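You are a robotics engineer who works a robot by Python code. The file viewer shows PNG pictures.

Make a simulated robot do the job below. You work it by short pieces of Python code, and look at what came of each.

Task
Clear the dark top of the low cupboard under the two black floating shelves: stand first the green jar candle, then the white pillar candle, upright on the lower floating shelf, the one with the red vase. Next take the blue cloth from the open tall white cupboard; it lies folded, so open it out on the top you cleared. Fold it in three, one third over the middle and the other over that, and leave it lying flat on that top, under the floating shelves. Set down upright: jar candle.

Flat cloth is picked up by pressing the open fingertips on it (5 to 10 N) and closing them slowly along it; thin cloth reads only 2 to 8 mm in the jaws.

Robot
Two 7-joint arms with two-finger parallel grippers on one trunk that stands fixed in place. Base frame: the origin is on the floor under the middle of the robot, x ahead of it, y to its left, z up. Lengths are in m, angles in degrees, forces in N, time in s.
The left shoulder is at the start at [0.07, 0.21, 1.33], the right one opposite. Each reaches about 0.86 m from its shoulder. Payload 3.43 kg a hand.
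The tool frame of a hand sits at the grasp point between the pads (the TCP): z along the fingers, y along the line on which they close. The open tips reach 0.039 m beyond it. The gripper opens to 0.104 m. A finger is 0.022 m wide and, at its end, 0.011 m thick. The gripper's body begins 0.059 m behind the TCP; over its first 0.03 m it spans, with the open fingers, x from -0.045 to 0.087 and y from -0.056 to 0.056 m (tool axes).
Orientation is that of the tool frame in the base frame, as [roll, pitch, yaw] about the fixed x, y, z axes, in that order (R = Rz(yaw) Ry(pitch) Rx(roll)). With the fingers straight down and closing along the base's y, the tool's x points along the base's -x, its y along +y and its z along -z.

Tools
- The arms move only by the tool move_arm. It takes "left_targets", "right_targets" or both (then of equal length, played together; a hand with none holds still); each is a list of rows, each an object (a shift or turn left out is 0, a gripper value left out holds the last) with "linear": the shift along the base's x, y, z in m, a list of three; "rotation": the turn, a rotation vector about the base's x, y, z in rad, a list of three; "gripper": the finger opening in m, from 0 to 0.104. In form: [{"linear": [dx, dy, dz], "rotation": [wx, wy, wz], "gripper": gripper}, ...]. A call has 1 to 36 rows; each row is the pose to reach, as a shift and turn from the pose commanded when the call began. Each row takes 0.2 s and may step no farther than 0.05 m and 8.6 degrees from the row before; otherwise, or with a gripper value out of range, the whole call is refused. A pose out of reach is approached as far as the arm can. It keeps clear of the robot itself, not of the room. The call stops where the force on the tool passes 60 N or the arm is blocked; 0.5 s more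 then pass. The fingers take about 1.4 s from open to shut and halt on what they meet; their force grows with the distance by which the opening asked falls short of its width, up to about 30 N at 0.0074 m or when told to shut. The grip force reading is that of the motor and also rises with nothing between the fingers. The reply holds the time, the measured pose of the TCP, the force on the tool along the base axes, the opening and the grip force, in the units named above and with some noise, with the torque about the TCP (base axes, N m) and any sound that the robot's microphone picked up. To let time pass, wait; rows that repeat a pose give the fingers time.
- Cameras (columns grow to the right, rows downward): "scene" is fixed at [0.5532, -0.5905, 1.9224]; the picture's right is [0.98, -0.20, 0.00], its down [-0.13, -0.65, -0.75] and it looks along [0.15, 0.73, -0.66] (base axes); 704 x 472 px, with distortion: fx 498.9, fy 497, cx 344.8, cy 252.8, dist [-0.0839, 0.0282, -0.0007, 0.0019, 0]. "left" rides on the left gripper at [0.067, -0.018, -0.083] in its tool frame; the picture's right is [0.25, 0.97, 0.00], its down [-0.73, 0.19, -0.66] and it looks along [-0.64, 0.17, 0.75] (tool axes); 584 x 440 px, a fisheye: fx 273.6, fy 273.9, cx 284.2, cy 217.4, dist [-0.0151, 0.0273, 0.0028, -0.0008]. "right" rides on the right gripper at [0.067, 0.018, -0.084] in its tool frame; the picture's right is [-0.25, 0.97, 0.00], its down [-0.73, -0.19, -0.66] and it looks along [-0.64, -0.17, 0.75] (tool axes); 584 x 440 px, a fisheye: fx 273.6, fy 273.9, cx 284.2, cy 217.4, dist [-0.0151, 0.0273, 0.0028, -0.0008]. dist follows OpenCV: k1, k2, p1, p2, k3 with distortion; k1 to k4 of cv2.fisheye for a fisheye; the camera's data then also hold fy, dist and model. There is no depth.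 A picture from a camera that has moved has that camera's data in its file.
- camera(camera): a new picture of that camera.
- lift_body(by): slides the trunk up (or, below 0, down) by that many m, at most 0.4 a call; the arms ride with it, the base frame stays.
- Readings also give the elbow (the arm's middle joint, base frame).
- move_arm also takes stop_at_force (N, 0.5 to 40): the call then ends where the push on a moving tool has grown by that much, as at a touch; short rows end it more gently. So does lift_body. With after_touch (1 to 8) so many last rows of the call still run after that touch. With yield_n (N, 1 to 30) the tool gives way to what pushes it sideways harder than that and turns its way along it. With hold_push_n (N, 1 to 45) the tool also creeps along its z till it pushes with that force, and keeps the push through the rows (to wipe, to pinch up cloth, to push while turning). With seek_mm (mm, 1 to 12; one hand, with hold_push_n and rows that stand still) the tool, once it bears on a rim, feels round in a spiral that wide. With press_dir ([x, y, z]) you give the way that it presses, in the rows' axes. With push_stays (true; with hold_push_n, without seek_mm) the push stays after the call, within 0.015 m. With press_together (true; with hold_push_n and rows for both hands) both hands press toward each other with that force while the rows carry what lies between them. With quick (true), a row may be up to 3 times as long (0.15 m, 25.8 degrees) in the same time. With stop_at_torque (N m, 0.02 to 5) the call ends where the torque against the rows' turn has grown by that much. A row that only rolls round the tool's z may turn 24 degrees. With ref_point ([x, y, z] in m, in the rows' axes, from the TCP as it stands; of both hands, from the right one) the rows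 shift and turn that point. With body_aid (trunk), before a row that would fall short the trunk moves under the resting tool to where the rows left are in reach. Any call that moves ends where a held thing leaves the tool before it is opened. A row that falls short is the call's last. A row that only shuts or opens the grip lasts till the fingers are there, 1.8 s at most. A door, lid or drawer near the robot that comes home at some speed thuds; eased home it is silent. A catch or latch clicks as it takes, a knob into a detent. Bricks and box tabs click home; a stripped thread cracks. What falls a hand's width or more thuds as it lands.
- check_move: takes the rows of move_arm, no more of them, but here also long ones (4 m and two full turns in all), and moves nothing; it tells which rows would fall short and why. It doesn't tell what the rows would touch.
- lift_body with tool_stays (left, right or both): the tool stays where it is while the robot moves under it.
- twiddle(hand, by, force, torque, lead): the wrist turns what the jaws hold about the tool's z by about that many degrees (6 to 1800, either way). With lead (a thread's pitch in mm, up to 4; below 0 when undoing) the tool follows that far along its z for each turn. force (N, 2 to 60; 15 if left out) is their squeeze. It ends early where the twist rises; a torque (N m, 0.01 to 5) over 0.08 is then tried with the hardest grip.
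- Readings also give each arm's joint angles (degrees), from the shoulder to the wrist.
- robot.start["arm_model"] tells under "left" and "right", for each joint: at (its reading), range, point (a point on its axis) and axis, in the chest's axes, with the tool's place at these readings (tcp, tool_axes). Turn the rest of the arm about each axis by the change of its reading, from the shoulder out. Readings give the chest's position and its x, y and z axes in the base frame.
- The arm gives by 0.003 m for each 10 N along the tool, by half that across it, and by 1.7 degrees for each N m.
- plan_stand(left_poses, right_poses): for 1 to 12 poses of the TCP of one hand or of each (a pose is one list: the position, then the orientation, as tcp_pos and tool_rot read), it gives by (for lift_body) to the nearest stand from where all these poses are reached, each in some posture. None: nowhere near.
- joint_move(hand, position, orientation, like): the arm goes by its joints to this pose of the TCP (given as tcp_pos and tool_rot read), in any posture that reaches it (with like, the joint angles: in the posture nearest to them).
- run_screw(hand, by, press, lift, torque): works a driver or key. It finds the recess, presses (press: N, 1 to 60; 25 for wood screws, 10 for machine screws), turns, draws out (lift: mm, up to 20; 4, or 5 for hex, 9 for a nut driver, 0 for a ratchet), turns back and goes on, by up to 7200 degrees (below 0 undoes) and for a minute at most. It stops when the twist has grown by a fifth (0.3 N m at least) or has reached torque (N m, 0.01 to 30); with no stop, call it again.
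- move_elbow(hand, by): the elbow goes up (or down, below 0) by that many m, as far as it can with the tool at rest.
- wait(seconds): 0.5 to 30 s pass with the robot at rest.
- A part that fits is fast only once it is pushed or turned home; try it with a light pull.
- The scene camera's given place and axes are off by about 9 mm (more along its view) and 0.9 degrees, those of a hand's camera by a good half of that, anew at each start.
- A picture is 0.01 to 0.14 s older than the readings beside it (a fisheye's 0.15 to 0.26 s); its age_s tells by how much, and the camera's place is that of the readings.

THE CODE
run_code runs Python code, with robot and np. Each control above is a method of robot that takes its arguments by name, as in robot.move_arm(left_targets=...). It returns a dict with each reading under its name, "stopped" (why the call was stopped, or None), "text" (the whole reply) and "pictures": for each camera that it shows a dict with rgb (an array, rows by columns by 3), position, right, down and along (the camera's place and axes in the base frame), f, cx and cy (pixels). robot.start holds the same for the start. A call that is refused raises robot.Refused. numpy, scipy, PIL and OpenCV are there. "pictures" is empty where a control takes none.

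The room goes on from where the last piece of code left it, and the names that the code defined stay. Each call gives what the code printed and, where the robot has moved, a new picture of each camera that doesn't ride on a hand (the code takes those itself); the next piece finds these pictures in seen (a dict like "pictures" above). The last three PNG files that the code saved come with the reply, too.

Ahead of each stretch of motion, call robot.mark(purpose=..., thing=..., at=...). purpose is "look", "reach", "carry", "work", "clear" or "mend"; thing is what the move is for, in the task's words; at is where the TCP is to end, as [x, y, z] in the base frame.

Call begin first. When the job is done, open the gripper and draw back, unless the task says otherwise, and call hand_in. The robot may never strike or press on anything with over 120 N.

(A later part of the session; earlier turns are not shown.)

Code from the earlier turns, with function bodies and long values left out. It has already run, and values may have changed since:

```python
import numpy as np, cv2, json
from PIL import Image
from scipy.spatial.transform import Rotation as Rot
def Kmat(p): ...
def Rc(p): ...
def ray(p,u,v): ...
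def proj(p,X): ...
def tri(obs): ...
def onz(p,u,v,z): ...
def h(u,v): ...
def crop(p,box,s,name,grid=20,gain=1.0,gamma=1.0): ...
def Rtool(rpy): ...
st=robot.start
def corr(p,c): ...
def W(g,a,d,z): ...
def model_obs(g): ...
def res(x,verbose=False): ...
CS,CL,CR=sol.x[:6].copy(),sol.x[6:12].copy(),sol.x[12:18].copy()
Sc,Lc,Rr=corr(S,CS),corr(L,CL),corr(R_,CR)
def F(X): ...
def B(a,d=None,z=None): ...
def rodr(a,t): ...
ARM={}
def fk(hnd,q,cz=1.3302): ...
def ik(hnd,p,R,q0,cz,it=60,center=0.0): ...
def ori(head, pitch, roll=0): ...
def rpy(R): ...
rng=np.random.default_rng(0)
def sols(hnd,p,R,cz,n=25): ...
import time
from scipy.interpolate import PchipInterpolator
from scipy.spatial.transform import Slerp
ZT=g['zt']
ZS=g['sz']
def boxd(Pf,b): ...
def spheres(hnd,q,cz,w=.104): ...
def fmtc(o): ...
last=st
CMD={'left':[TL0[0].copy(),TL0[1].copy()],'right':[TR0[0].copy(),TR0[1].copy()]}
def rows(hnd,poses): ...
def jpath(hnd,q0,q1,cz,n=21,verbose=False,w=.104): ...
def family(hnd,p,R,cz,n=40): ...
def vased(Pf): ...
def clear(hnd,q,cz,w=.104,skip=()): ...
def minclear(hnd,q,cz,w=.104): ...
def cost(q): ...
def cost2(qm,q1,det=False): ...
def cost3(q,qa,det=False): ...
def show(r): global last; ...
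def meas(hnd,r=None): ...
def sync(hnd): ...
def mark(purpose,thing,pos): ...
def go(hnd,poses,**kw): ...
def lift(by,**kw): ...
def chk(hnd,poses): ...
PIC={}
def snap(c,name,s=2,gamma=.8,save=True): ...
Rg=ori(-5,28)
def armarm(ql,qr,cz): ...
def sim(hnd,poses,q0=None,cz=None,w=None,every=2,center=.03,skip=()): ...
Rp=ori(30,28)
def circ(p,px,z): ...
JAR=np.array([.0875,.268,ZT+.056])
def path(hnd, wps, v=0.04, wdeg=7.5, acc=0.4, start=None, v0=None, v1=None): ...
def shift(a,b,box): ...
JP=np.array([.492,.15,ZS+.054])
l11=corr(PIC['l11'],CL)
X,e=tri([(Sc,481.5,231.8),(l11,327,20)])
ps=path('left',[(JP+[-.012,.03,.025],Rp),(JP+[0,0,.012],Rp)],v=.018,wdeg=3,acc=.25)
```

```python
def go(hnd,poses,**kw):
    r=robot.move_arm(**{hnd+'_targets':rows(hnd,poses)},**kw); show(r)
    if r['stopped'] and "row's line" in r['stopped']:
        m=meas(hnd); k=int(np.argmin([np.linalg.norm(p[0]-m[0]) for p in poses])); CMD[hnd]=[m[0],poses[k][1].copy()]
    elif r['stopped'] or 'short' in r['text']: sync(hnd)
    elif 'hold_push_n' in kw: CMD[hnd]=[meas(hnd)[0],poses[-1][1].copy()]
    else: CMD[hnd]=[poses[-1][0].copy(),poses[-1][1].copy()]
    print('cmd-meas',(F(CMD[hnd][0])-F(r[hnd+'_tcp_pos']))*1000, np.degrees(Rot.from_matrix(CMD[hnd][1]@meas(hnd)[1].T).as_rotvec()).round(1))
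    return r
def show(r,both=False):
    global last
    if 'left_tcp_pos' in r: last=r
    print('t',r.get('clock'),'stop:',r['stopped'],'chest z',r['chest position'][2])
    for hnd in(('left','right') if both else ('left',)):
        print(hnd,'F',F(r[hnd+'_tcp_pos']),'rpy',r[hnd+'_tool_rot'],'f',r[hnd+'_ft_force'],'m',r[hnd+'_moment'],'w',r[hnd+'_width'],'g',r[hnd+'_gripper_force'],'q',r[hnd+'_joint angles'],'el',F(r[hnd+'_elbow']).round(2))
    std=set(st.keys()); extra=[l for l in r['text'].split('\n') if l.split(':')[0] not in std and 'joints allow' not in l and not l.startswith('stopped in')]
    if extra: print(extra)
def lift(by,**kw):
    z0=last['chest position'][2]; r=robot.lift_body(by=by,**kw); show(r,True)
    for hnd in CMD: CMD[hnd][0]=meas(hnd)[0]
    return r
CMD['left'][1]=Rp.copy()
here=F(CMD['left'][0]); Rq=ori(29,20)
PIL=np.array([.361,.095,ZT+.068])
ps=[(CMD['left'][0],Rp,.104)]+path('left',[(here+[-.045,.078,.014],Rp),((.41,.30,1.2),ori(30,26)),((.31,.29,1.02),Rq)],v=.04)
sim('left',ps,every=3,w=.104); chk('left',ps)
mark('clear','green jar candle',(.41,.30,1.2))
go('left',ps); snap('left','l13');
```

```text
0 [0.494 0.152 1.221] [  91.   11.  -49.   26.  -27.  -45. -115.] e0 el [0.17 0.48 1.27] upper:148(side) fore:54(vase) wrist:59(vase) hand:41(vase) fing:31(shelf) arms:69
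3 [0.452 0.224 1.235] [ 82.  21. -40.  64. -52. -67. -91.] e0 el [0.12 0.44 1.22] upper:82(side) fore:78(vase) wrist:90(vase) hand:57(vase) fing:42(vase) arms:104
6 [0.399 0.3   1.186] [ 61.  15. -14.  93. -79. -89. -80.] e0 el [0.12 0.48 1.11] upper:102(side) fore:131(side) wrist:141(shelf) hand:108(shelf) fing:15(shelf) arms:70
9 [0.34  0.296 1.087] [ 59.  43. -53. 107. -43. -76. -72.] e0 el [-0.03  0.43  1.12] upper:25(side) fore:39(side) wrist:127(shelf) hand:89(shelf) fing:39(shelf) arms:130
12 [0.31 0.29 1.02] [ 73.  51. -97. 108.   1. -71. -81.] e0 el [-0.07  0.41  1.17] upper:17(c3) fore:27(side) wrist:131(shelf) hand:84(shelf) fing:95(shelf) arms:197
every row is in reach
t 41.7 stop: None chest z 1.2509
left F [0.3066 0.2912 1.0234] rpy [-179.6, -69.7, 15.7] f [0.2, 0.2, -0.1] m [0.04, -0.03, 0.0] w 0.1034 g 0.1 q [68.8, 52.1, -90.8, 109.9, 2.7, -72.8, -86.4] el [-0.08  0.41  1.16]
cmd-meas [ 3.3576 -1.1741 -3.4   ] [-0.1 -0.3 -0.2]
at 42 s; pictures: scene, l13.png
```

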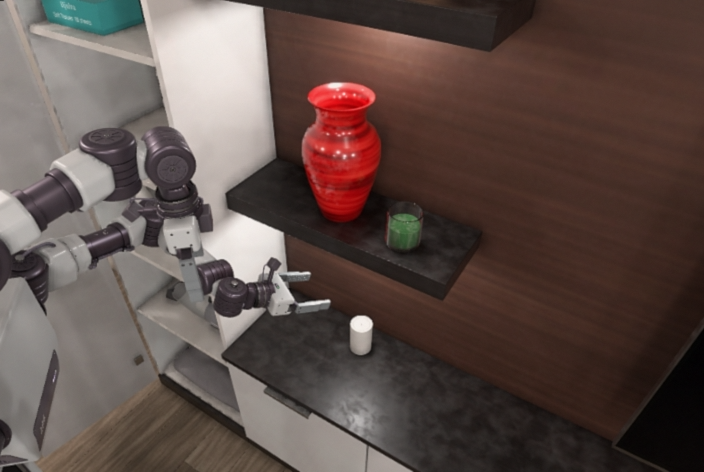

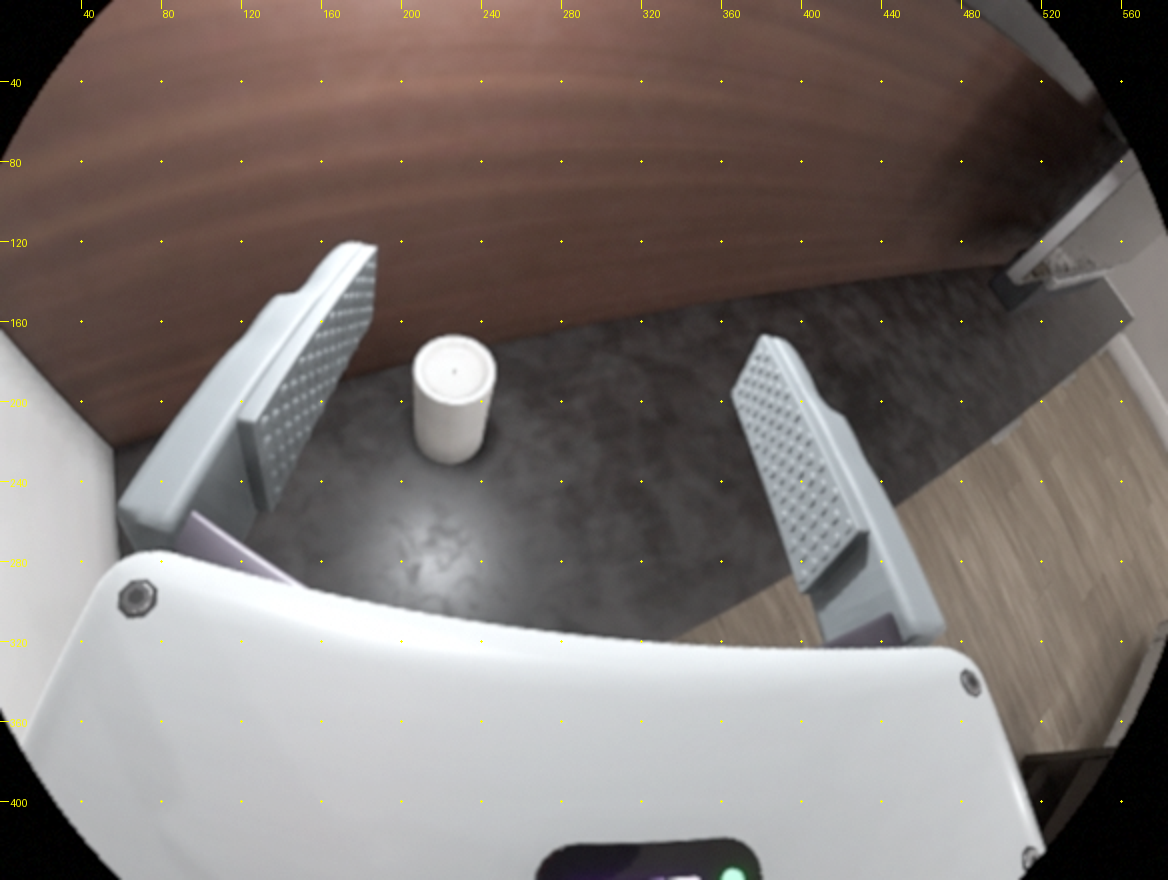

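```python
PP=np.array([.112,.135,ZS+.068]); Rpp=ori(0,20)
for czn in(0.99,):
    s0=(CMD['left'][0]+[0,0,czn-last['chest position'][2]],Rq)
    ps=path('left',[(PIL+[-.045,.08,.025],Rq),(PIL,Rq)],start=s0); q=sim('left',ps,cz=czn,every=3)
    ps=path('left',[(PIL+[-.015,.025,.04],Rq),((.22,.27,.93),ori(16,20)),((.14,.30,1.15),ori(5,20)),((.12,.265,1.262),Rpp),(PP+[0,0,.015],Rpp)],start=(B(PIL),Rq)); q=sim('left',ps,q0=q,cz=czn,every=2,w=.07)
```

```text
0 [0.31  0.277 0.754] [ 69.  51. -93. 105.   5. -69. -87.] e0 el [-0.07  0.41  0.9 ] upper:24(side) fore:30(side) wrist:126(low) hand:109(low) fing:112(low) arms:210
3 [0.315 0.183 0.718] [ 67.  48. -90.  82.   4. -49. -87.] e0 el [-0.05  0.42  0.89] upper:20(side) fore:13(side) wrist:90(low) hand:74(low) fing:77(low) arms:270
6 [0.354 0.104 0.693] [ 67.  33. -87.  47.   2. -29. -87.] e0 el [0.04 0.44 0.87] upper:44(side) fore:49(side) wrist:65(low) hand:49(low) fing:41(wall) arms:241
7 [0.361 0.095 0.691] [ 67.  30. -87.  40.   2. -25. -88.] e0 el [0.06 0.44 0.87] upper:58(side) fore:64(side) wrist:63(low) hand:46(low) fing:33(wall) arms:232
0 [0.357 0.103 0.703] [ 67.  33. -86.  48.   1. -29. -88.] e0 el [0.04 0.43 0.87] upper:41(side) fore:47(side) wrist:76(low) hand:59(low) fing:48(wall) arms:240
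2 [0.332 0.14  0.757] [ 69.  44. -82.  73.  -5. -45. -87.] e0 el [-0.02  0.42  0.9 ] upper:16(side) fore:14(side) wrist:130(low) hand:113(low) fing:86(wall) arms:252
4 [0.299 0.187 0.809] [ 69.  51. -75.  93. -17. -61. -81.] e0 el [-0.07  0.41  0.91] upper:27(side) fore:8(side) wrist:173(side) hand:165(low) fing:135(wall) arms:204
6 [0.262 0.233 0.86 ] [ 61.  51. -48. 107. -55. -74. -62.] e0 el [-0.08  0.42  0.89] upper:31(c2) fore:22(side) wrist:153(side) hand:142(shelf) fing:183(wall) arms:152
8 [0.225 0.267 0.92 ] [  44.   12.   18.  118.  -75.  -98. -107.] e0 el [0.08 0.52 0.76] upper:121(side) fore:79(side) wrist:148(side) hand:111(shelf) fing:155(side) arms:116
10 [0.194 0.283 0.989] [  52.    5.   23.  124.  -60. -110. -132.] e0 el [0.13 0.52 0.79] upper:146(side) fore:91(side) wrist:131(side) hand:92(shelf) fing:126(side) arms:84
12 [0.166 0.294 1.061] [  56.   35.  -10.  125.   -0. -113. -150.] e18 el [-0.    0.43  0.85] upper:32(side) fore:46(side) wrist:111(side) hand:95(shelf) fing:68(shelf) arms:84
14 [0.144 0.3   1.135] [  66.   40.  -16.  120.    9. -113. -157.] e45 el [-0.02  0.41  0.9 ] upper:18(side) fore:26(side) wrist:88(side) hand:74(side) fing:5(shelf) arms:100
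16 [0.129 0.292 1.211] [  80.   40.  -20.  109.    9. -113. -161.] e54 el [-0.01  0.41  0.97] upper:9(side) fore:18(side) wrist:76(side) hand:63(side) fing:15(shelf) arms:128
18 [0.117 0.248 1.262] [  94.   38.  -27.   92.    9. -113. -164.] e24 el [0.01 0.41 1.04] upper:14(side) fore:22(side) wrist:69(side) hand:58(side) fing:60(side) arms:134
20 [0.113 0.172 1.256] [  95.   36.  -22.   79.    1. -105. -161.] e0 el [0.01 0.41 1.05] upper:15(side) fore:20(side) wrist:46(side) hand:54(side) fing:54(side) arms:183
22 [0.112 0.135 1.25 ] [  96.   36.  -20.   71.   -6.  -97. -156.] e0 el [0.01 0.41 1.05] upper:16(side) fore:9(side) wrist:44(side) hand:53(side) fing:54(side) arms:207
at 42 s; pictures: none, as the robot has not moved
```

```python
czn=.99; qa=np.array(last['left_joint angles']); PRE=PIL+[-.04,.072,.025]
for q1 in sorted([q for q in family('left',B(PRE),Rq,czn,40) if -100<q[2]<0 and q[6]<0],key=lambda q:q[2]):
    print(q1.round(0),F(fk('left',q1,czn)[2][3]).round(2),jpath('left',qa,q1,czn),fmtc(clear('left',q1,czn)))
q1,e=ik('left',B(PRE),Rq,[35,30,-35,70,10,-45,-135],czn); print(q1); jpath('left',qa,q1,czn,n=6,verbose=True)
ps=path('left',[(PIL,Rq)],start=(B(PRE),Rq)); q=sim('left',ps,q0=q1,cz=czn,every=3)
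ps=path('left',[(PIL+[-.015,.025,.04],Rq),((.24,.27,.88),ori(16,20))],start=(B(PIL),Rq)); q=sim('left',ps,q0=q,cz=czn,every=2,w=.07)
for up in(.2,.27):
    print(up)
    ps=path('left',[((.16,.29,1.235),ori(0,20)),((.135,.24,1.265),ori(-5,20)),(PP+[0,0,.015],ori(-8,20))],start=(B(.24,.27+.025,.88+up),ori(16,20))); sim('left',ps,q0=q,cz=czn+up,every=2,w=.07)
```

```text
[ 58.  45. -75.  77.   4. -46. -98.] [-0.04  0.43  0.85] (np.float64(0.013), np.float64(0.0), (np.float64(0.019), 'fore/side'), np.float64(0.142)) upper:29(side) fore:19(side) wrist:88(low) hand:71(low) fing:74(low)
[  50.   42.  -59.   77.    5.  -45. -110.] [-0.04  0.45  0.82] (np.float64(0.025), np.float64(0.0), (np.float64(0.026), 'upper/side'), np.float64(0.15)) upper:43(side) fore:31(side) wrist:88(low) hand:71(low) fing:74(low)
[  40.   35.  -39.   77.    6.  -44. -128.] [-0.03  0.48  0.77] (np.float64(0.051), np.float64(0.0), (np.float64(0.026), 'upper/side'), np.float64(0.18)) upper:68(side) fore:55(side) wrist:88(low) hand:71(low) fing:74(low)
[  35.   28.  -25.   77.    7.  -43. -143.] [-0.01  0.5   0.75] (np.float64(0.078), np.float64(0.0), (np.float64(0.024), 'upper/side'), np.float64(0.225)) upper:92(side) fore:66(low) wrist:88(low) hand:71(low) fing:74(low)
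[  32.   16.   -5.   77.    7.  -41. -166.] [0.03 0.55 0.72] (np.float64(0.13), np.float64(0.0), (np.float64(0.022), 'upper/side'), np.float64(0.329)) upper:129(low) fore:56(low) wrist:88(low) hand:71(low) fing:74(low)
[  37.5174   32.4017  -32.4822   77.1361    6.6451  -43.4668 -134.8545]
0.0 [0.306 0.295 0.766] [0.65 0.29 0.77] [ 69.  52. -91. 110.   3. -73. -86.] upper:27(side) fore:32(side) wrist:141(low) hand:122(low) fing:125(low)
0.2 [0.341 0.279 0.777] [0.68 0.27 0.78] [ 63.  48. -79. 103.   3. -67. -96.] upper:25(side) fore:35(side) wrist:147(low) hand:130(low) fing:135(low)
0.4 [0.361 0.257 0.781] [0.71 0.28 0.78] [  56.   44.  -67.   97.    4.  -61. -106.] upper:31(side) fore:41(side) wrist:149(low) hand:133(low) fing:140(low)
0.6 [0.365 0.229 0.775] [0.74 0.29 0.78] [  50.   40.  -56.   90.    5.  -55. -115.] upper:42(side) fore:51(side) wrist:143(low) hand:126(low) fing:134(low)
0.8 [0.352 0.198 0.754] [0.75 0.32 0.75] [  44.   36.  -44.   84.    6.  -49. -125.] upper:58(side) fore:58(side) wrist:123(low) hand:107(low) fing:113(low)
1.0 [0.321 0.167 0.716] [0.75 0.37 0.72] [  38.   32.  -32.   77.    7.  -43. -135.] upper:78(side) fore:64(side) wrist:88(low) hand:71(low) fing:74(low)
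0 [0.328 0.154 0.711] [  40.   32.  -35.   72.    6.  -41. -133.] e0 el [-0.01  0.48  0.77] upper:72(side) fore:62(side) wrist:83(low) hand:66(low) fing:69(low) arms:282
3 [0.361 0.095 0.691] [  54.   24.  -44.   40.    4.  -23. -128.] e0 el [0.06 0.47 0.82] upper:71(side) fore:71(low) wrist:63(low) hand:46(low) fing:33(wall) arms:247
0 [0.357 0.102 0.702] [  53.   27.  -45.   47.    3.  -28. -126.] e0 el [0.04 0.46 0.81] upper:61(side) fore:73(side) wrist:75(low) hand:58(low) fing:47(wall) arms:257
2 [0.336 0.136 0.752] [  50.   36.  -45.   70.    1.  -44. -121.] e0 el [-0.01  0.45  0.81] upper:45(side) fore:41(side) wrist:124(low) hand:107(low) fing:82(wall) arms:265
4 [0.307 0.178 0.801] [  48.   42.  -44.   89.   -2.  -61. -116.] e0 el [-0.05  0.44  0.82] upper:45(c2) fore:34(side) wrist:173(low) hand:156(low) fing:126(wall) arms:223
6 [0.275 0.224 0.845] [  46.   45.  -38.  105.   -9.  -77. -111.] e0 el [-0.07  0.44  0.82] upper:46(c2) fore:41(side) wrist:168(side) hand:154(shelf) fing:173(wall) arms:174
8 [0.246 0.262 0.875] [  41.   42.  -27.  116.  -15.  -89. -112.] e0 el [-0.07  0.46  0.8 ] upper:60(c2) fore:60(side) wrist:164(side) hand:143(shelf) fing:176(side) arms:134
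9 [0.24 0.27 0.88] [  40.   42.  -25.  118.  -16.  -91. -113.] e0 el [-0.07  0.46  0.8 ] upper:64(c2) fore:65(side) wrist:164(side) hand:144(shelf) fing:170(side) arms:128
0.2
0 [0.234 0.295 1.094] [  40.   39.  -23.  123.  -16.  -98. -115.] e0 el [-0.06  0.46  0.99] upper:69(side) fore:75(side) wrist:137(shelf) hand:103(shelf) fing:40(shelf) arms:106
2 [0.205 0.294 1.157] [  45.   35.  -16.  125.  -14. -109. -126.] e0 el [-0.02  0.46  1.  ] upper:54(side) fore:69(side) wrist:142(shelf) hand:114(shelf) fing:27(shelf) arms:74
4 [0.168 0.291 1.224] [  55.   43.  -22.  124.   -0. -113. -134.] e22 el [-0.05  0.43  1.06] upper:35(side) fore:43(side) wrist:122(side) hand:104(side) fing:39(shelf) arms:77
6 [0.136 0.243 1.265] [  63.   45.  -22.  114.   -0. -113. -137.] e14 el [-0.05  0.42  1.1 ] upper:23(side) fore:27(side) wrist:95(side) hand:80(side) fing:67(vase) arms:109
8 [0.117 0.17  1.26 ] [  64.   46.  -20.  101.   -4. -105. -136.] e0 el [-0.05  0.41  1.1 ] upper:23(side) fore:3(side) wrist:78(side) hand:65(side) fing:58(vase) arms:168
10 [0.112 0.135 1.25 ] [  64.   46.  -20.   94.   -8.  -98. -132.] e0 el [-0.05  0.41  1.11] upper:23(side) fore:-11(side) wrist:76(side) hand:53(vase) fing:55(vase) arms:202
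0.27
0 [0.23  0.295 1.16 ] [  39.   40.  -23.  124.  -16.  -98. -114.] e0 el [-0.06  0.46  1.06] upper:71(side) fore:75(side) wrist:141(shelf) hand:111(shelf) fing:25(shelf) arms:109
2 [0.185 0.293 1.207] [  42.   39.  -17.  127.  -14. -110. -121.] e0 el [-0.05  0.46  1.07] upper:62(side) fore:70(side) wrist:140(side) hand:121(side) fing:38(shelf) arms:92
4 [0.145 0.269 1.256] [  51.   48.  -25.  123.   -0. -113. -127.] e9 el [-0.08  0.43  1.13] upper:42(c3) fore:46(side) wrist:106(side) hand:87(side) fing:69(shelf) arms:99
6 [0.124 0.201 1.264] [  53.   48.  -22.  111.   -2. -106. -128.] e0 el [-0.08  0.43  1.14] upper:36(c3) fore:20(side) wrist:88(side) hand:71(side) fing:62(vase) arms:147
8 [0.113 0.146 1.254] [  54.   49.  -21.  100.   -5.  -96. -126.] e0 el [-0.08  0.42  1.14] upper:34(c3) fore:-7(side) wrist:78(side) hand:57(vase) fing:56(vase) arms:200
9 [0.112 0.135 1.25 ] [  54.   49.  -22.   97.   -7.  -94. -124.] e0 el [-0.08  0.42  1.14] upper:33(c3) fore:-13(side) wrist:78(side) hand:53(vase) fing:55(vase) arms:211
at 42 s; pictures: none, as the robot has not moved
```

```python
PP=np.array([.122,.15,ZS+.068])
for czz in(1.2,1.3):
  for hd,pt in((-8,20),(0,12)):
    print(czz,hd,pt)
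    for q1 in sorted([q for q in family('left',B(PP),ori(hd,pt),czz,40) if q[1]<90],key=lambda q:q[2]):
        c=clear('left',q1,czz,.09)
        if min(v[0] for v in c.values())>.02: print('  ',q1.round(0),F(fk('left',q1,czz)[2][3]).round(2),fmtc(c))
```

```text
1.2 -8 20
   [ 139.   38. -144.   90.  -74.  -34.    3.] [-0.05  0.47  1.4 ] upper:64(side) fore:51(side) wrist:71(shelf) hand:55(shelf) fing:44(vase)
   [ 87. -17.  54.  94.  57. -22.  82.] [0.25 0.57 1.2 ] upper:272(side) fore:124(side) wrist:71(shelf) hand:55(shelf) fing:44(vase)
   [ 96. -21.  69.  95.  46. -17.  75.] [0.26 0.59 1.25] upper:289(side) fore:119(side) wrist:71(shelf) hand:55(shelf) fing:44(vase)
   [126. -18. 121.  98.   7.  -9.  52.] [0.22 0.61 1.39] upper:283(side) fore:113(side) wrist:71(shelf) hand:55(shelf) fing:44(vase)
   [137.  -9. 142.  98. -12.  -9.  40.] [0.16 0.6  1.44] upper:235(side) fore:116(side) wrist:71(shelf) hand:55(shelf) fing:44(vase)
1.2 0 12
   [ 135.   51. -132.   98.  -72.  -52.   -9.] [-0.1   0.44  1.36] upper:72(side) fore:24(side) wrist:53(side) hand:43(shelf) fing:45(vase)
   [ 70.  -6.  32.  99.  63. -45.  95.] [0.21 0.53 1.1 ] upper:207(side) fore:123(side) wrist:58(shelf) hand:43(shelf) fing:45(vase)
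   [ 84. -18.  58. 102.  46. -36.  81.] [0.26 0.57 1.18] upper:278(side) fore:114(side) wrist:58(shelf) hand:43(shelf) fing:45(vase)
   [116. -21. 107. 104.  15. -28.  57.] [0.24 0.61 1.34] upper:295(side) fore:104(side) wrist:58(shelf) hand:43(shelf) fing:45(vase)
   [138.  -5. 145. 104. -14. -27.  37.] [0.14 0.59 1.45] upper:216(side) fore:102(side) wrist:57(side) hand:43(shelf) fing:45(vase)
1.3 -8 20
   [ 127.   42. -141.   94.  -75.  -44.   11.] [-0.04  0.43  1.45] upper:35(side) fore:29(side) wrist:71(shelf) hand:55(shelf) fing:44(vase)
   [ 56.   5.  11.  93.  79. -48. 115.] [0.14 0.51 1.13] upper:145(side) fore:123(vase) wrist:71(shelf) hand:55(shelf) fing:44(vase)
   [ 62.  -8.  33.  96.  64. -36. 104.] [0.21 0.55 1.16] upper:220(side) fore:129(vase) wrist:71(shelf) hand:55(shelf) fing:44(vase)
   [113. -19. 120. 101.   3. -18.  63.] [0.25 0.59 1.42] upper:287(side) fore:120(side) wrist:71(shelf) hand:55(shelf) fing:44(vase)
   [126.  -8. 144. 100. -17. -19.  50.] [0.19 0.57 1.49] upper:221(side) fore:122(side) wrist:71(shelf) hand:55(shelf) fing:44(vase)
1.3 0 12
   [ 44.  42. -29. 100.  69. -74. 170.] [-0.06  0.45  1.12] upper:58(side) fore:37(side) wrist:53(side) hand:43(shelf) fing:45(vase)
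   [ 45.   9.  11. 102.  60. -55. 131.] [0.1  0.52 1.07] upper:133(side) fore:112(shelf) wrist:58(shelf) hand:43(shelf) fing:45(vase)
   [ 49.  -0.  24. 102.  53. -49. 121.] [0.15 0.55 1.09] upper:181(side) fore:122(shelf) wrist:58(shelf) hand:43(shelf) fing:45(vase)
   [ 64. -17.  52. 104.  36. -41. 103.] [0.24 0.59 1.17] upper:272(side) fore:119(side) wrist:58(shelf) hand:43(shelf) fing:45(vase)
   [109. -19. 120. 105.  -4. -35.  66.] [0.25 0.59 1.4 ] upper:283(side) fore:111(side) wrist:58(shelf) hand:43(shelf) fing:45(vase)
   [123.  -8. 143. 105. -19. -36.  53.] [0.19 0.56 1.47] upper:218(side) fore:110(side) wrist:58(shelf) hand:43(shelf) fing:45(vase)
at 42 s; pictures: none, as the robot has not moved
```

```python
t0=time.time(); out=[]
rg=ARM['left']['rng']
for czz in(1.1,1.2,1.3,1.38):
  for hd in(-20,-8,5):
    for pt in(8,20,32):
      PPx=np.array([.122 if hd<0 else .135,.16,ZS+.068]); best=None
      for k in range(9):
        qi=[rng.uniform(40,150),rng.uniform(10,60),rng.uniform(-145,0),90,rng.uniform(-80,40),rng.uniform(-110,-20),rng.uniform(-160,10)]
        q,e=ik('left',B(PPx),ori(hd,pt),qi,czz,it=40)
        if e>1e-3 or q[6]>40 or q[1]>90: continue
        m=minclear('left',q,czz,.09); mg=np.minimum(q-rg[:,0],rg[:,1]-q).min()
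        if m>.022: out.append((round(m,3),round(mg),czz,hd,pt,q.round(0),F(fk('left',q,czz)[2][3]).round(2)))
print(time.time()-t0)
out.sort(key=lambda o:-(o[0]+.001*min(o[1],15)))
for o in out[:40]: print(*o)
```

```text
3.1999621391296387
0.047 4 1.1 -8 20 [ 145.   37. -136.   81.  -80.  -28.  -10.] [-0.06  0.49  1.33]
0.047 3 1.1 -8 20 [ 145.   38. -135.   81.  -81.  -29.  -10.] [-0.06  0.49  1.33]
0.047 2 1.1 -8 20 [ 148.   34. -145.   83.  -75.  -23.   -7.] [-0.05  0.5   1.35]
0.047 2 1.1 -8 20 [ 144.   38. -133.   81.  -82.  -30.  -11.] [-0.06  0.48  1.33]
0.036 13 1.1 5 20 [ 148.   46. -131.   88.  -71.  -29.  -24.] [-0.11  0.48  1.31]
0.034 15 1.38 5 8 [  32.   49.  -35.  102.   52.  -63. -157.] [-0.12  0.47  1.18]
0.043 2 1.1 -8 32 [ 144.   35. -133.   69.  -82.  -14.  -20.] [-0.04  0.49  1.33]
0.04 4 1.1 -8 8 [ 144.   38. -139.   89.  -80.  -42.   -1.] [-0.06  0.48  1.32]
0.04 2 1.1 -8 8 [ 143.   39. -136.   89.  -82.  -43.   -2.] [-0.06  0.48  1.32]
0.04 2 1.2 -8 8 [ 136.   38. -144.   97.  -82.  -49.   15.] [-0.04  0.46  1.39]
0.04 2 1.2 -8 8 [ 136.   38. -145.   97.  -82.  -48.   16.] [-0.03  0.46  1.39]
0.04 2 1.2 -8 8 [ 136.   38. -144.   97.  -82.  -49.   15.] [-0.03  0.46  1.39]
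0.04 2 1.2 -8 8 [ 136.   38. -144.   97.  -82.  -49.   16.] [-0.03  0.46  1.39]
0.038 3 1.2 -8 32 [ 137.   42. -131.   83.  -81.  -24.   -7.] [-0.06  0.46  1.39]
0.038 3 1.2 -8 32 [ 137.   42. -131.   84.  -81.  -24.   -7.] [-0.06  0.46  1.39]
0.032 9 1.38 5 32 [  35.   34.   -4.  101.   20.  -87. -163.] [-0.05  0.48  1.15]
0.037 3 1.2 -20 32 [ 137.   30. -144.   75.  -81.  -14.    5.] [0.   0.48 1.41]
0.037 3 1.2 -20 32 [ 137.   30. -144.   75.  -81.  -14.    5.] [0.   0.48 1.41]
0.037 3 1.3 -20 32 [ 126.   35. -140.   82.  -81.  -24.   15.] [0.   0.44 1.46]
0.037 3 1.3 -20 32 [ 128.   33. -144.   83.  -79.  -22.   16.] [0.01 0.45 1.47]
0.037 2 1.2 -20 32 [ 137.   30. -145.   76.  -81.  -13.    5.] [0.   0.48 1.41]
0.025 14 1.2 5 20 [ 140.   51. -133.   98.  -68.  -40.  -16.] [-0.11  0.45  1.37]
0.037 2 1.38 5 32 [  35.   34.   -7.  100.   29.  -87. -170.] [-0.05  0.48  1.16]
0.031 5 1.3 -8 20 [ 126.   43. -138.   96.  -79.  -45.   13.] [-0.04  0.43  1.44]
0.03 6 1.3 -8 32 [ 131.   43. -141.   92.  -73.  -29.    4.] [-0.05  0.44  1.46]
0.027 8 1.2 5 32 [ 144.   46. -139.   90.  -67.  -21.  -18.] [-0.1   0.47  1.4 ]
0.032 2 1.3 5 8 [  38.   47.  -28.  106.   51.  -71. -170.] [-0.1   0.46  1.12]
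0.03 3 1.1 5 32 [ 141.   44. -118.   73.  -81.  -20.  -34.] [-0.08  0.47  1.3 ]
0.029 2 1.1 5 32 [ 141.   45. -116.   73.  -82.  -21.  -34.] [-0.08  0.47  1.3 ]
0.028 3 1.38 -20 32 [ 119.   34. -144.   84.  -76.  -27.   22.] [0.02 0.43 1.5 ]
0.028 2 1.1 5 32 [ 140.   45. -115.   73.  -82.  -21.  -34.] [-0.08  0.47  1.3 ]
0.026 3 1.3 5 32 [  46.   36.   -7.  101.   23.  -96. -169.] [-0.03  0.45  1.12]
0.025 3 1.1 5 20 [ 137.   51. -109.   85.  -81.  -38.  -30.] [-0.1   0.45  1.27]
0.023 5 1.1 5 32 [  79.   28.    5.   85.  -29. -110. -146.] [0.05 0.42 1.07]
0.026 2 1.3 5 32 [  46.   36.   -8.  101.   25.  -97. -170.] [-0.03  0.45  1.12]
at 42 s; pictures: none, as the robot has not moved
```

```python
czn=1.0
q1,e=ik('left',B(PRE),Rq,[92,35,-135,70,-10,-40,-45],czn); print(q1); print(jpath('left',qa,q1,czn,n=6,verbose=True))
ps=path('left',[(PIL,Rq)],start=(B(PRE),Rq)); q=sim('left',ps,q0=q1,cz=czn,every=3)
PP=np.array([.13,.155,ZS+.068])
for cen in(0.0,.03):
    print(cen)
    ps=path('left',[(PIL+[-.01,.025,.04],Rq),((.27,.25,.93),ori(18,20)),((.19,.295,1.15),ori(8,20)),((.155,.265,1.262),ori(3,20)),(PP+[0,0,.015],ori(0,20))],start=(B(PIL),Rq)); qq=sim('left',ps,q0=q,cz=czn,every=2,w=.07,center=cen)
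```

```text
[  91.9104   36.709  -137.9397   76.0299   -0.4819  -46.2955  -46.2157]
0.0 [0.306 0.295 0.776] [0.65 0.29 0.78] [ 69.  52. -91. 110.   3. -73. -86.] upper:27(side) fore:32(side) wrist:150(low) hand:132(low) fing:135(low)
0.2 [0.322 0.283 0.746] [0.67 0.28 0.75] [  73.   49. -100.  103.    2.  -67.  -78.] upper:15(side) fore:26(side) wrist:121(low) hand:103(low) fing:103(low)
0.4 [0.33  0.265 0.722] [0.69 0.29 0.72] [  78.   46. -110.   96.    1.  -62.  -70.] upper:11(side) fore:22(side) wrist:98(low) hand:80(low) fing:78(low)
0.6 [0.332 0.24  0.707] [0.71 0.31 0.71] [  83.   43. -119.   90.    1.  -57.  -62.] upper:12(side) fore:20(side) wrist:83(low) hand:65(low) fing:63(low)
0.8 [0.329 0.207 0.704] [0.73 0.33 0.7 ] [  87.   40. -129.   83.    0.  -52.  -54.] upper:13(side) fore:21(side) wrist:79(low) hand:62(low) fing:61(low)
1.0 [0.321 0.167 0.716] [0.75 0.37 0.72] [  92.   37. -138.   76.   -0.  -46.  -46.] upper:13(side) fore:26(side) wrist:88(low) hand:71(low) fing:74(low)
(np.float64(0.043), np.float64(0.012), (np.float64(0.011), 'upper/side'), np.float64(0.172))
0 [0.328 0.154 0.711] [  89.   36. -134.   71.   -0.  -43.  -49.] e0 el [0.03 0.41 0.97] upper:16(side) fore:28(side) wrist:83(low) hand:66(low) fing:69(low) arms:218
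3 [0.361 0.095 0.691] [  76.   26. -121.   37.    0.  -24.  -56.] e0 el [0.08 0.44 0.91] upper:64(side) fore:79(side) wrist:63(low) hand:46(low) fing:33(wall) arms:196
0.0
0 [0.358 0.103 0.704] [  79.   30. -121.   46.   -1.  -28.  -56.] e0 el [0.07 0.43 0.92] upper:47(side) fore:62(side) wrist:76(low) hand:59(low) fing:49(wall) arms:202
2 [0.341 0.14  0.76 ] [  89.   39. -120.   70.   -8.  -42.  -56.] e0 el [0.02 0.41 0.98] upper:14(side) fore:23(side) wrist:132(low) hand:115(low) fing:86(wall) arms:228
4 [0.318 0.185 0.819] [  95.   46. -112.   89.  -25.  -55.  -50.] e0 el [-0.02  0.4   1.01] upper:8(side) fore:10(side) wrist:180(side) hand:173(shelf) fing:132(wall) arms:177
6 [0.291 0.226 0.879] [ 96.  48. -97. 101. -58. -63. -31.] e0 el [-0.04  0.4   1.02] upper:9(side) fore:15(side) wrist:168(side) hand:122(shelf) fing:175(wall) arms:110
8 [0.264 0.255 0.945] [ 116.   42. -113.  108.  -82.  -53.    3.] e0 el [-0.02  0.42  1.12] upper:21(side) fore:35(side) wrist:147(shelf) hand:85(shelf) fing:156(shelf) arms:45
10 [0.238 0.275 1.015] [ 136.   35. -129.  114.  -82.  -39.   14.] e0 el [-0.02  0.47  1.21] upper:61(side) fore:81(side) wrist:129(shelf) hand:80(shelf) fing:101(shelf) arms:29
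12 [0.212 0.29  1.086] [ 149.   33. -133.  114.  -82.  -27.   12.] e0 el [-0.05  0.51  1.26] upper:102(side) fore:125(side) wrist:134(shelf) hand:99(shelf) fing:45(shelf) arms:42
14 [0.187 0.295 1.159] [ 159.   31. -135.  108.  -82.  -18.    5.] e0 el [-0.07  0.55  1.29] upper:139(side) fore:157(side) wrist:139(side) hand:117(shelf) fing:28(shelf) arms:49
16 [0.168 0.283 1.233] [ 163.   29. -135.   93.  -82.  -12.   -9.] e0 el [-0.07  0.57  1.3 ] upper:160(side) fore:166(side) wrist:122(side) hand:104(side) fing:53(shelf) arms:51
18 [0.143 0.227 1.261] [ 161.   29. -139.   78.  -77.  -11.  -21.] e0 el [-0.07  0.56  1.29] upper:149(side) fore:124(side) wrist:92(side) hand:80(side) fing:58(vase) arms:81
20 [0.132 0.167 1.253] [ 155.   30. -142.   67.  -70.  -11.  -29.] e0 el [-0.05  0.53  1.28] upper:124(side) fore:77(side) wrist:66(side) hand:66(vase) fing:45(vase) arms:120
21 [0.13  0.155 1.25 ] [ 154.   30. -142.   64.  -69.  -11.  -31.] e0 el [-0.05  0.53  1.27] upper:119(side) fore:70(side) wrist:64(side) hand:59(vase) fing:44(vase) arms:128
0.03
0 [0.358 0.103 0.704] [  78.   30. -119.   46.   -1.  -28.  -59.] e0 el [0.06 0.43 0.92] upper:47(side) fore:61(side) wrist:76(low) hand:59(low) fing:49(wall) arms:206
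2 [0.341 0.14  0.76 ] [  85.   40. -112.   70.   -7.  -43.  -63.] e0 el [0.01 0.41 0.96] upper:13(side) fore:18(side) wrist:132(low) hand:115(low) fing:86(wall) arms:236
4 [0.318 0.185 0.819] [  87.   48. -101.   89.  -23.  -57.  -60.] e0 el [-0.03  0.4   0.98] upper:8(side) fore:8(side) wrist:183(side) hand:172(shelf) fing:132(wall) arms:183
6 [0.291 0.226 0.879] [ 85.  49. -80. 101. -58. -67. -41.] e0 el [-0.05  0.4   0.98] upper:11(side) fore:14(side) wrist:170(side) hand:122(shelf) fing:175(wall) arms:121
8 [0.264 0.255 0.945] [ 116.   42. -113.  108.  -82.  -53.    3.] e0 el [-0.02  0.42  1.12] upper:21(side) fore:35(side) wrist:147(shelf) hand:85(shelf) fing:156(shelf) arms:45
10 [0.238 0.275 1.015] [ 136.   35. -129.  114.  -82.  -39.   14.] e0 el [-0.02  0.47  1.21] upper:61(side) fore:81(side) wrist:129(shelf) hand:80(shelf) fing:101(shelf) arms:29
12 [0.212 0.29  1.086] [ 149.   33. -133.  114.  -82.  -27.   12.] e0 el [-0.05  0.51  1.26] upper:102(side) fore:125(side) wrist:134(shelf) hand:99(shelf) fing:45(shelf) arms:42
14 [0.187 0.295 1.159] [ 159.   31. -135.  108.  -82.  -18.    5.] e0 el [-0.07  0.55  1.29] upper:139(side) fore:157(side) wrist:139(side) hand:117(shelf) fing:28(shelf) arms:49
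16 [0.168 0.283 1.233] [ 163.   29. -135.   93.  -82.  -12.   -9.] e0 el [-0.07  0.57  1.3 ] upper:160(side) fore:165(side) wrist:122(side) hand:104(side) fing:53(shelf) arms:51
18 [0.143 0.227 1.261] [ 159.   31. -134.   77.  -80.  -14.  -23.] e0 el [-0.07  0.55  1.29] upper:141(side) fore:121(side) wrist:92(side) hand:80(side) fing:58(vase) arms:83
20 [0.132 0.167 1.253] [ 152.   33. -131.   64.  -75.  -18.  -34.] e0 el [-0.06  0.52  1.26] upper:109(side) fore:68(side) wrist:68(side) hand:65(vase) fing:45(vase) arms:125
21 [0.13  0.155 1.25 ] [ 149.   34. -128.   61.  -75.  -19.  -37.] e0 el [-0.05  0.51  1.26] upper:101(side) fore:58(side) wrist:66(side) hand:59(vase) fing:44(vase) arms:135
at 42 s; pictures: none, as the robot has not moved
```

```python
from PIL import ImageDraw
def overlay(p,box,s,name,circles=(),lines=(),gamma=.8,gain=1.):
    crop(p,box,s,name,gamma=gamma,gain=gain); im=Image.open(name); d=ImageDraw.Draw(im); x0,y0=box[:2]
    T=lambda uv:((uv[0]-x0+.5)*s,(uv[1]-y0+.5)*s)
    for X,r,col in circles:
        u,v=T(proj(p,X)[0]); rr=r/np.linalg.norm(X-p['position'])*p['f']*s; d.ellipse([u-rr,v-rr,u+rr,v+rr],outline=col)
    for Xs,col in lines:
        pts=[]
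        for i in range(len(Xs)-1): pts+=[T(uv) for uv in proj(p,np.linspace(Xs[i],Xs[i+1],12))]
        d.line(pts,fill=col)
    im.save(name)
sc=corr(snap('scene','s13',save=False),CS)
sp=spheres('left',qa,last['chest position'][2])
overlay(sc,(0,170,350,350),4,'a.png',circles=[(x[:3],x[3],c) for k,c in(('upper','cyan'),('fore','yellow'),('wrist','lime'),('hand','red'),('fing','magenta')) for x in sp[k][(slice(-2,None) if k in('upper','fore') else slice(None))]])
crop(sc,(0,170,350,350),4,'b.png',gamma=.8)
```

```text
at 42 s; pictures: a.png, b.png
```

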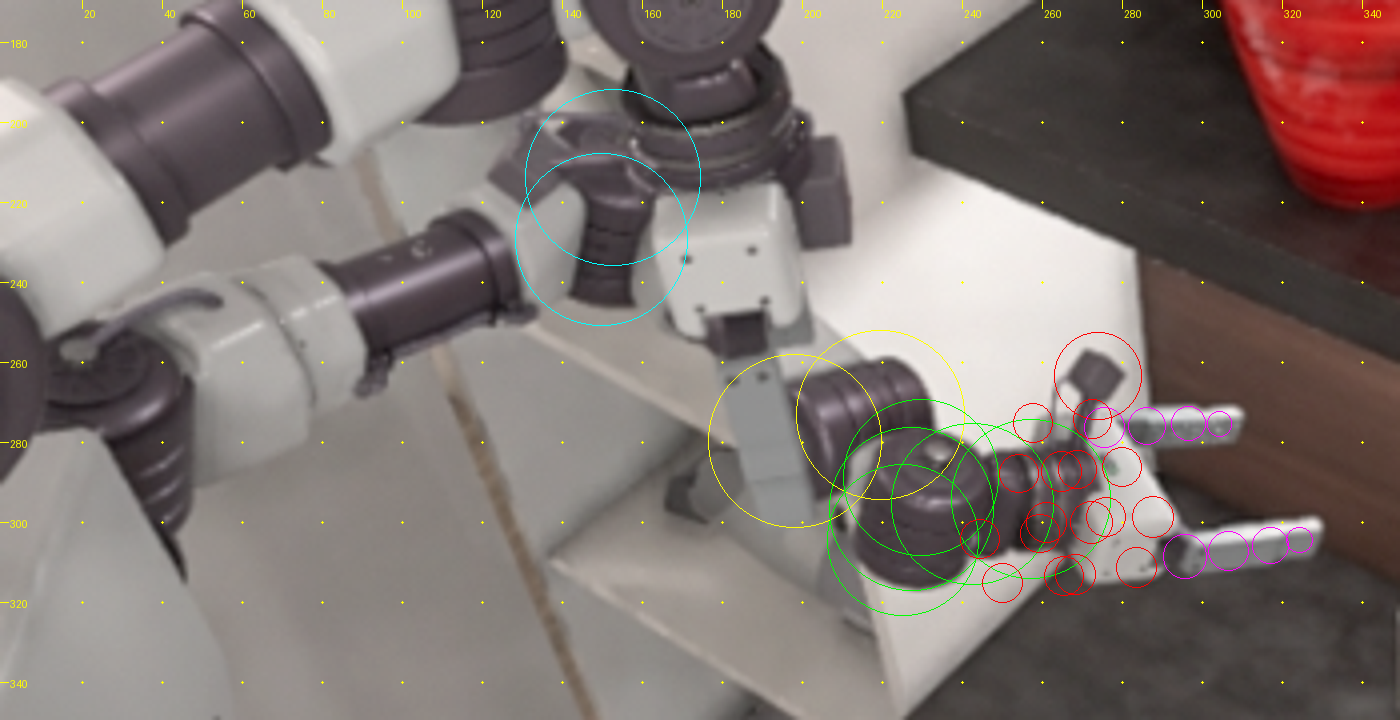

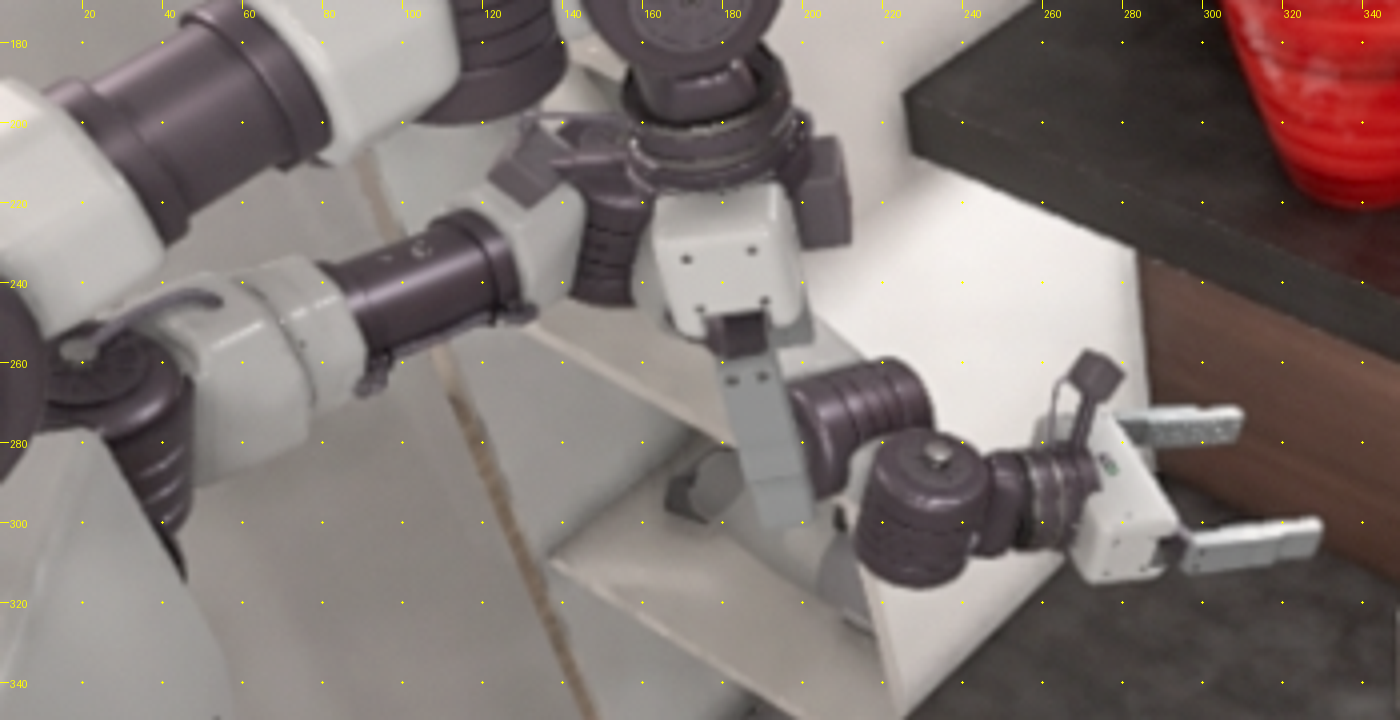

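```python
czn=.97
s0=(CMD['left'][0]+[0,0,czn-last['chest position'][2]],Rq)
ps=path('left',[((.335,.2,.725),Rq),(PIL+[-.018,.045,.012],Rq),(PIL,Rq)],start=s0); q=sim('left',ps,cz=czn,every=2)
q2,e=ik('left',B(PIL),Rq,[88,26,-135,45,0,-24,-45],czn)
for qs in(q,q2):
    print(qs.round(0))
    ps=path('left',[(PIL+[0,.01,.05],Rq),((.335,.14,.9),ori(25,20)),((.25,.265,1.03),ori(15,20)),((.18,.295,1.17),ori(8,20)),((.155,.265,1.262),ori(3,20)),(PP+[0,0,.015],ori(0,20))],start=(B(PIL),Rq)); qq=sim('left',ps,q0=qs,cz=czn,every=2,w=.07)
```

```text
0 [0.315 0.277 0.738] [ 69.  51. -91. 105.   3. -69. -87.] e0 el [-0.07  0.41  0.88] upper:24(side) fore:30(side) wrist:111(low) hand:94(low) fing:97(low) arms:205
2 [0.331 0.219 0.729] [ 68.  48. -87.  91.  -1. -58. -86.] e0 el [-0.05  0.42  0.87] upper:18(side) fore:21(side) wrist:101(low) hand:85(low) fing:88(low) arms:231
4 [0.341 0.154 0.708] [ 67.  43. -86.  72.  -0. -44. -87.] e0 el [-0.02  0.42  0.86] upper:19(side) fore:19(side) wrist:80(low) hand:63(low) fing:66(low) arms:266
6 [0.356 0.105 0.693] [ 68.  35. -85.  51.  -0. -31. -89.] e0 el [0.03 0.43 0.86] upper:36(side) fore:42(side) wrist:65(low) hand:48(low) fing:42(wall) arms:242
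7 [0.361 0.095 0.691] [ 68.  32. -85.  45.  -0. -27. -89.] e0 el [0.05 0.43 0.85] upper:47(side) fore:54(side) wrist:63(low) hand:46(low) fing:33(wall) arms:235
[ 68.  32. -85.  45.  -0. -27. -89.]
0 [0.361 0.098 0.706] [ 69.  34. -84.  49.  -2. -30. -89.] e0 el [0.04 0.43 0.86] upper:38(side) fore:45(side) wrist:78(low) hand:62(low) fing:44(wall) arms:237
2 [0.359 0.112 0.776] [ 74.  39. -79.  62. -11. -39. -88.] e0 el [0.01 0.42 0.89] upper:17(side) fore:22(side) wrist:148(low) hand:129(wall) fing:58(wall) arms:237
4 [0.347 0.126 0.853] [ 79.  43. -72.  72. -25. -48. -84.] e0 el [-0.01  0.41  0.92] upper:10(side) fore:9(side) wrist:141(shelf) hand:138(shelf) fing:73(wall) arms:192
6 [0.326 0.154 0.923] [ 82.  44. -62.  81. -44. -57. -75.] e0 el [-0.02  0.4   0.95] upper:8(side) fore:7(side) wrist:99(shelf) hand:68(shelf) fing:102(wall) arms:155
8 [0.294 0.209 0.97 ] [ 89.  43. -59.  91. -82. -64. -42.] e0 el [-0.01  0.4   0.98] upper:9(side) fore:17(side) wrist:96(shelf) hand:33(shelf) fing:120(shelf) arms:103
10 [0.257 0.259 1.018] [ 133.   38. -118.  105.  -82.  -39.   -0.] e0 el [-0.03  0.46  1.16] upper:51(side) fore:70(side) wrist:112(shelf) hand:63(shelf) fing:91(shelf) arms:31
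12 [0.22  0.282 1.084] [ 149.   34. -129.  108.  -82.  -26.    4.] e0 el [-0.05  0.51  1.22] upper:99(side) fore:121(side) wrist:126(shelf) hand:90(shelf) fing:43(shelf) arms:45
14 [0.186 0.294 1.154] [ 160.   32. -133.  104.  -82.  -16.   -1.] e0 el [-0.08  0.55  1.26] upper:144(side) fore:159(side) wrist:136(side) hand:114(shelf) fing:27(shelf) arms:54
16 [0.166 0.285 1.23 ] [ 164.   28. -134.   89.  -82.   -9.  -14.] e0 el [-0.07  0.58  1.28] upper:167(side) fore:171(side) wrist:120(side) hand:102(side) fing:51(shelf) arms:55
18 [0.144 0.229 1.261] [ 159.   28. -134.   70.  -80.  -11.  -28.] e0 el [-0.06  0.56  1.27] upper:148(side) fore:123(side) wrist:92(side) hand:81(side) fing:58(vase) arms:86
20 [0.132 0.167 1.253] [ 152.   30. -131.   56.  -75.  -14.  -39.] e0 el [-0.04  0.53  1.24] upper:116(side) fore:70(side) wrist:69(side) hand:66(vase) fing:45(vase) arms:127
21 [0.13  0.155 1.25 ] [ 149.   30. -128.   52.  -74.  -16.  -42.] e0 el [-0.03  0.52  1.23] upper:108(side) fore:59(side) wrist:67(side) hand:59(vase) fing:44(vase) arms:137
[  85.   27. -135.   45.   -3.  -26.  -43.]
0 [0.361 0.098 0.706] [  86.   29. -131.   49.   -4.  -28.  -47.] e0 el [0.07 0.43 0.93] upper:44(side) fore:62(side) wrist:78(low) hand:62(low) fing:44(wall) arms:182
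2 [0.359 0.112 0.776] [  94.   35. -122.   62.  -13.  -34.  -53.] e0 el [0.04 0.41 0.97] upper:20(side) fore:34(side) wrist:148(low) hand:129(wall) fing:58(wall) arms:203
4 [0.347 0.126 0.853] [ 100.   40. -112.   72.  -26.  -39.  -55.] e0 el [0.01 0.41 1.01] upper:11(side) fore:18(side) wrist:148(shelf) hand:138(shelf) fing:73(wall) arms:177
6 [0.326 0.154 0.923] [ 105.   44. -101.   81.  -44.  -46.  -50.] e0 el [-0.02  0.41  1.03] upper:11(side) fore:14(side) wrist:106(shelf) hand:68(shelf) fing:102(wall) arms:135
8 [0.294 0.209 0.97 ] [108.  45. -91.  93. -73. -52. -29.] e0 el [-0.02  0.41  1.05] upper:14(side) fore:24(side) wrist:96(shelf) hand:33(shelf) fing:120(shelf) arms:83
10 [0.257 0.259 1.018] [ 133.   38. -118.  105.  -82.  -39.   -0.] e0 el [-0.03  0.46  1.16] upper:51(side) fore:70(side) wrist:112(shelf) hand:63(shelf) fing:91(shelf) arms:31
12 [0.22  0.282 1.084] [ 149.   34. -129.  108.  -82.  -26.    4.] e0 el [-0.05  0.51  1.22] upper:99(side) fore:121(side) wrist:126(shelf) hand:90(shelf) fing:43(shelf) arms:45
14 [0.186 0.294 1.154] [ 160.   32. -133.  104.  -82.  -16.   -1.] e0 el [-0.08  0.55  1.26] upper:144(side) fore:159(side) wrist:136(side) hand:114(shelf) fing:27(shelf) arms:54
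16 [0.166 0.285 1.23 ] [ 164.   28. -134.   89.  -82.   -9.  -14.] e0 el [-0.07  0.58  1.28] upper:167(side) fore:171(side) wrist:120(side) hand:102(side) fing:51(shelf) arms:55
18 [0.144 0.229 1.261] [ 159.   28. -134.   70.  -80.  -11.  -28.] e0 el [-0.06  0.56  1.27] upper:148(side) fore:123(side) wrist:92(side) hand:81(side) fing:58(vase) arms:86
20 [0.132 0.167 1.253] [ 152.   30. -131.   56.  -75.  -14.  -39.] e0 el [-0.04  0.53  1.24] upper:116(side) fore:70(side) wrist:69(side) hand:66(vase) fing:45(vase) arms:127
21 [0.13  0.155 1.25 ] [ 149.   30. -128.   52.  -74.  -16.  -42.] e0 el [-0.03  0.52  1.23] upper:108(side) fore:59(side) wrist:67(side) hand:59(vase) fing:44(vase) arms:137
at 42 s; pictures: none, as the robot has not moved
```

```python
mark('reach','white pillar candle',PIL)
lift(-.27)
ps=path('left',[((.332,.215,.728),Rq),(PIL+[-.032,.068,.018],Rq)]); sim('left',ps,every=2); chk('left',ps)
go('left',ps); l14=corr(snap('left','l14'),CL)
```

```text
t 45.5 stop: None chest z 0.9811
left F [0.3072 0.2917 0.7533] rpy [-179.6, -69.6, 15.5] f [0.3, -0.2, -0.4] m [0.01, 0.0, -0.01] w 0.1034 g 0.0 q [69.5, 52.0, -91.7, 109.7, 2.3, -72.7, -85.5] el [-0.07  0.42  0.9 ]
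right F [0.3141 0.5951 1.093 ] rpy [-179.9, 0.0, -180.0] f [0.3, 0.4, 0.1] m [0.01, 0.0, 0.02] w 0.1039 g 0.2 q [161.2, -13.3, -137.6, 73.2, -29.1, 83.2, -165.1] el [0.27 0.89 1.3 ]
0 [0.313 0.28  0.75 ] [ 69.  51. -92. 106.   3. -69. -86.] e0 el [-0.07  0.41  0.89] upper:23(side) fore:29(side) wrist:122(low) hand:105(low) fing:108(low) arms:204
2 [0.332 0.225 0.731] [ 68.  48. -90.  91.   2. -58. -86.] e0 el [-0.05  0.42  0.88] upper:18(side) fore:23(side) wrist:103(low) hand:87(low) fing:90(low) arms:235
4 [0.33  0.173 0.713] [ 67.  45. -88.  78.   2. -48. -87.] e0 el [-0.03  0.42  0.88] upper:18(side) fore:17(side) wrist:85(low) hand:68(low) fing:71(low) arms:266
5 [0.329 0.163 0.709] [ 67.  45. -88.  75.   2. -45. -87.] e0 el [-0.03  0.42  0.87] upper:19(side) fore:16(side) wrist:81(low) hand:64(low) fing:67(low) arms:273
every row is in reach
t 47.7 stop: None chest z 0.9817
left F [0.3326 0.1613 0.7079] rpy [-179.8, -69.6, 15.6] f [1.0, 0.5, -0.3] m [0.02, -0.01, 0.0] w 0.1034 g 0.0 q [68.3, 44.4, -90.1, 75.2, 1.3, -45.7, -85.1] el [-0.03  0.42  0.88]
cmd-meas [-3.6351  1.6571  0.7737] [ 0.  -0.4  0. ]
at 48 s; pictures: scene, l14.png
```

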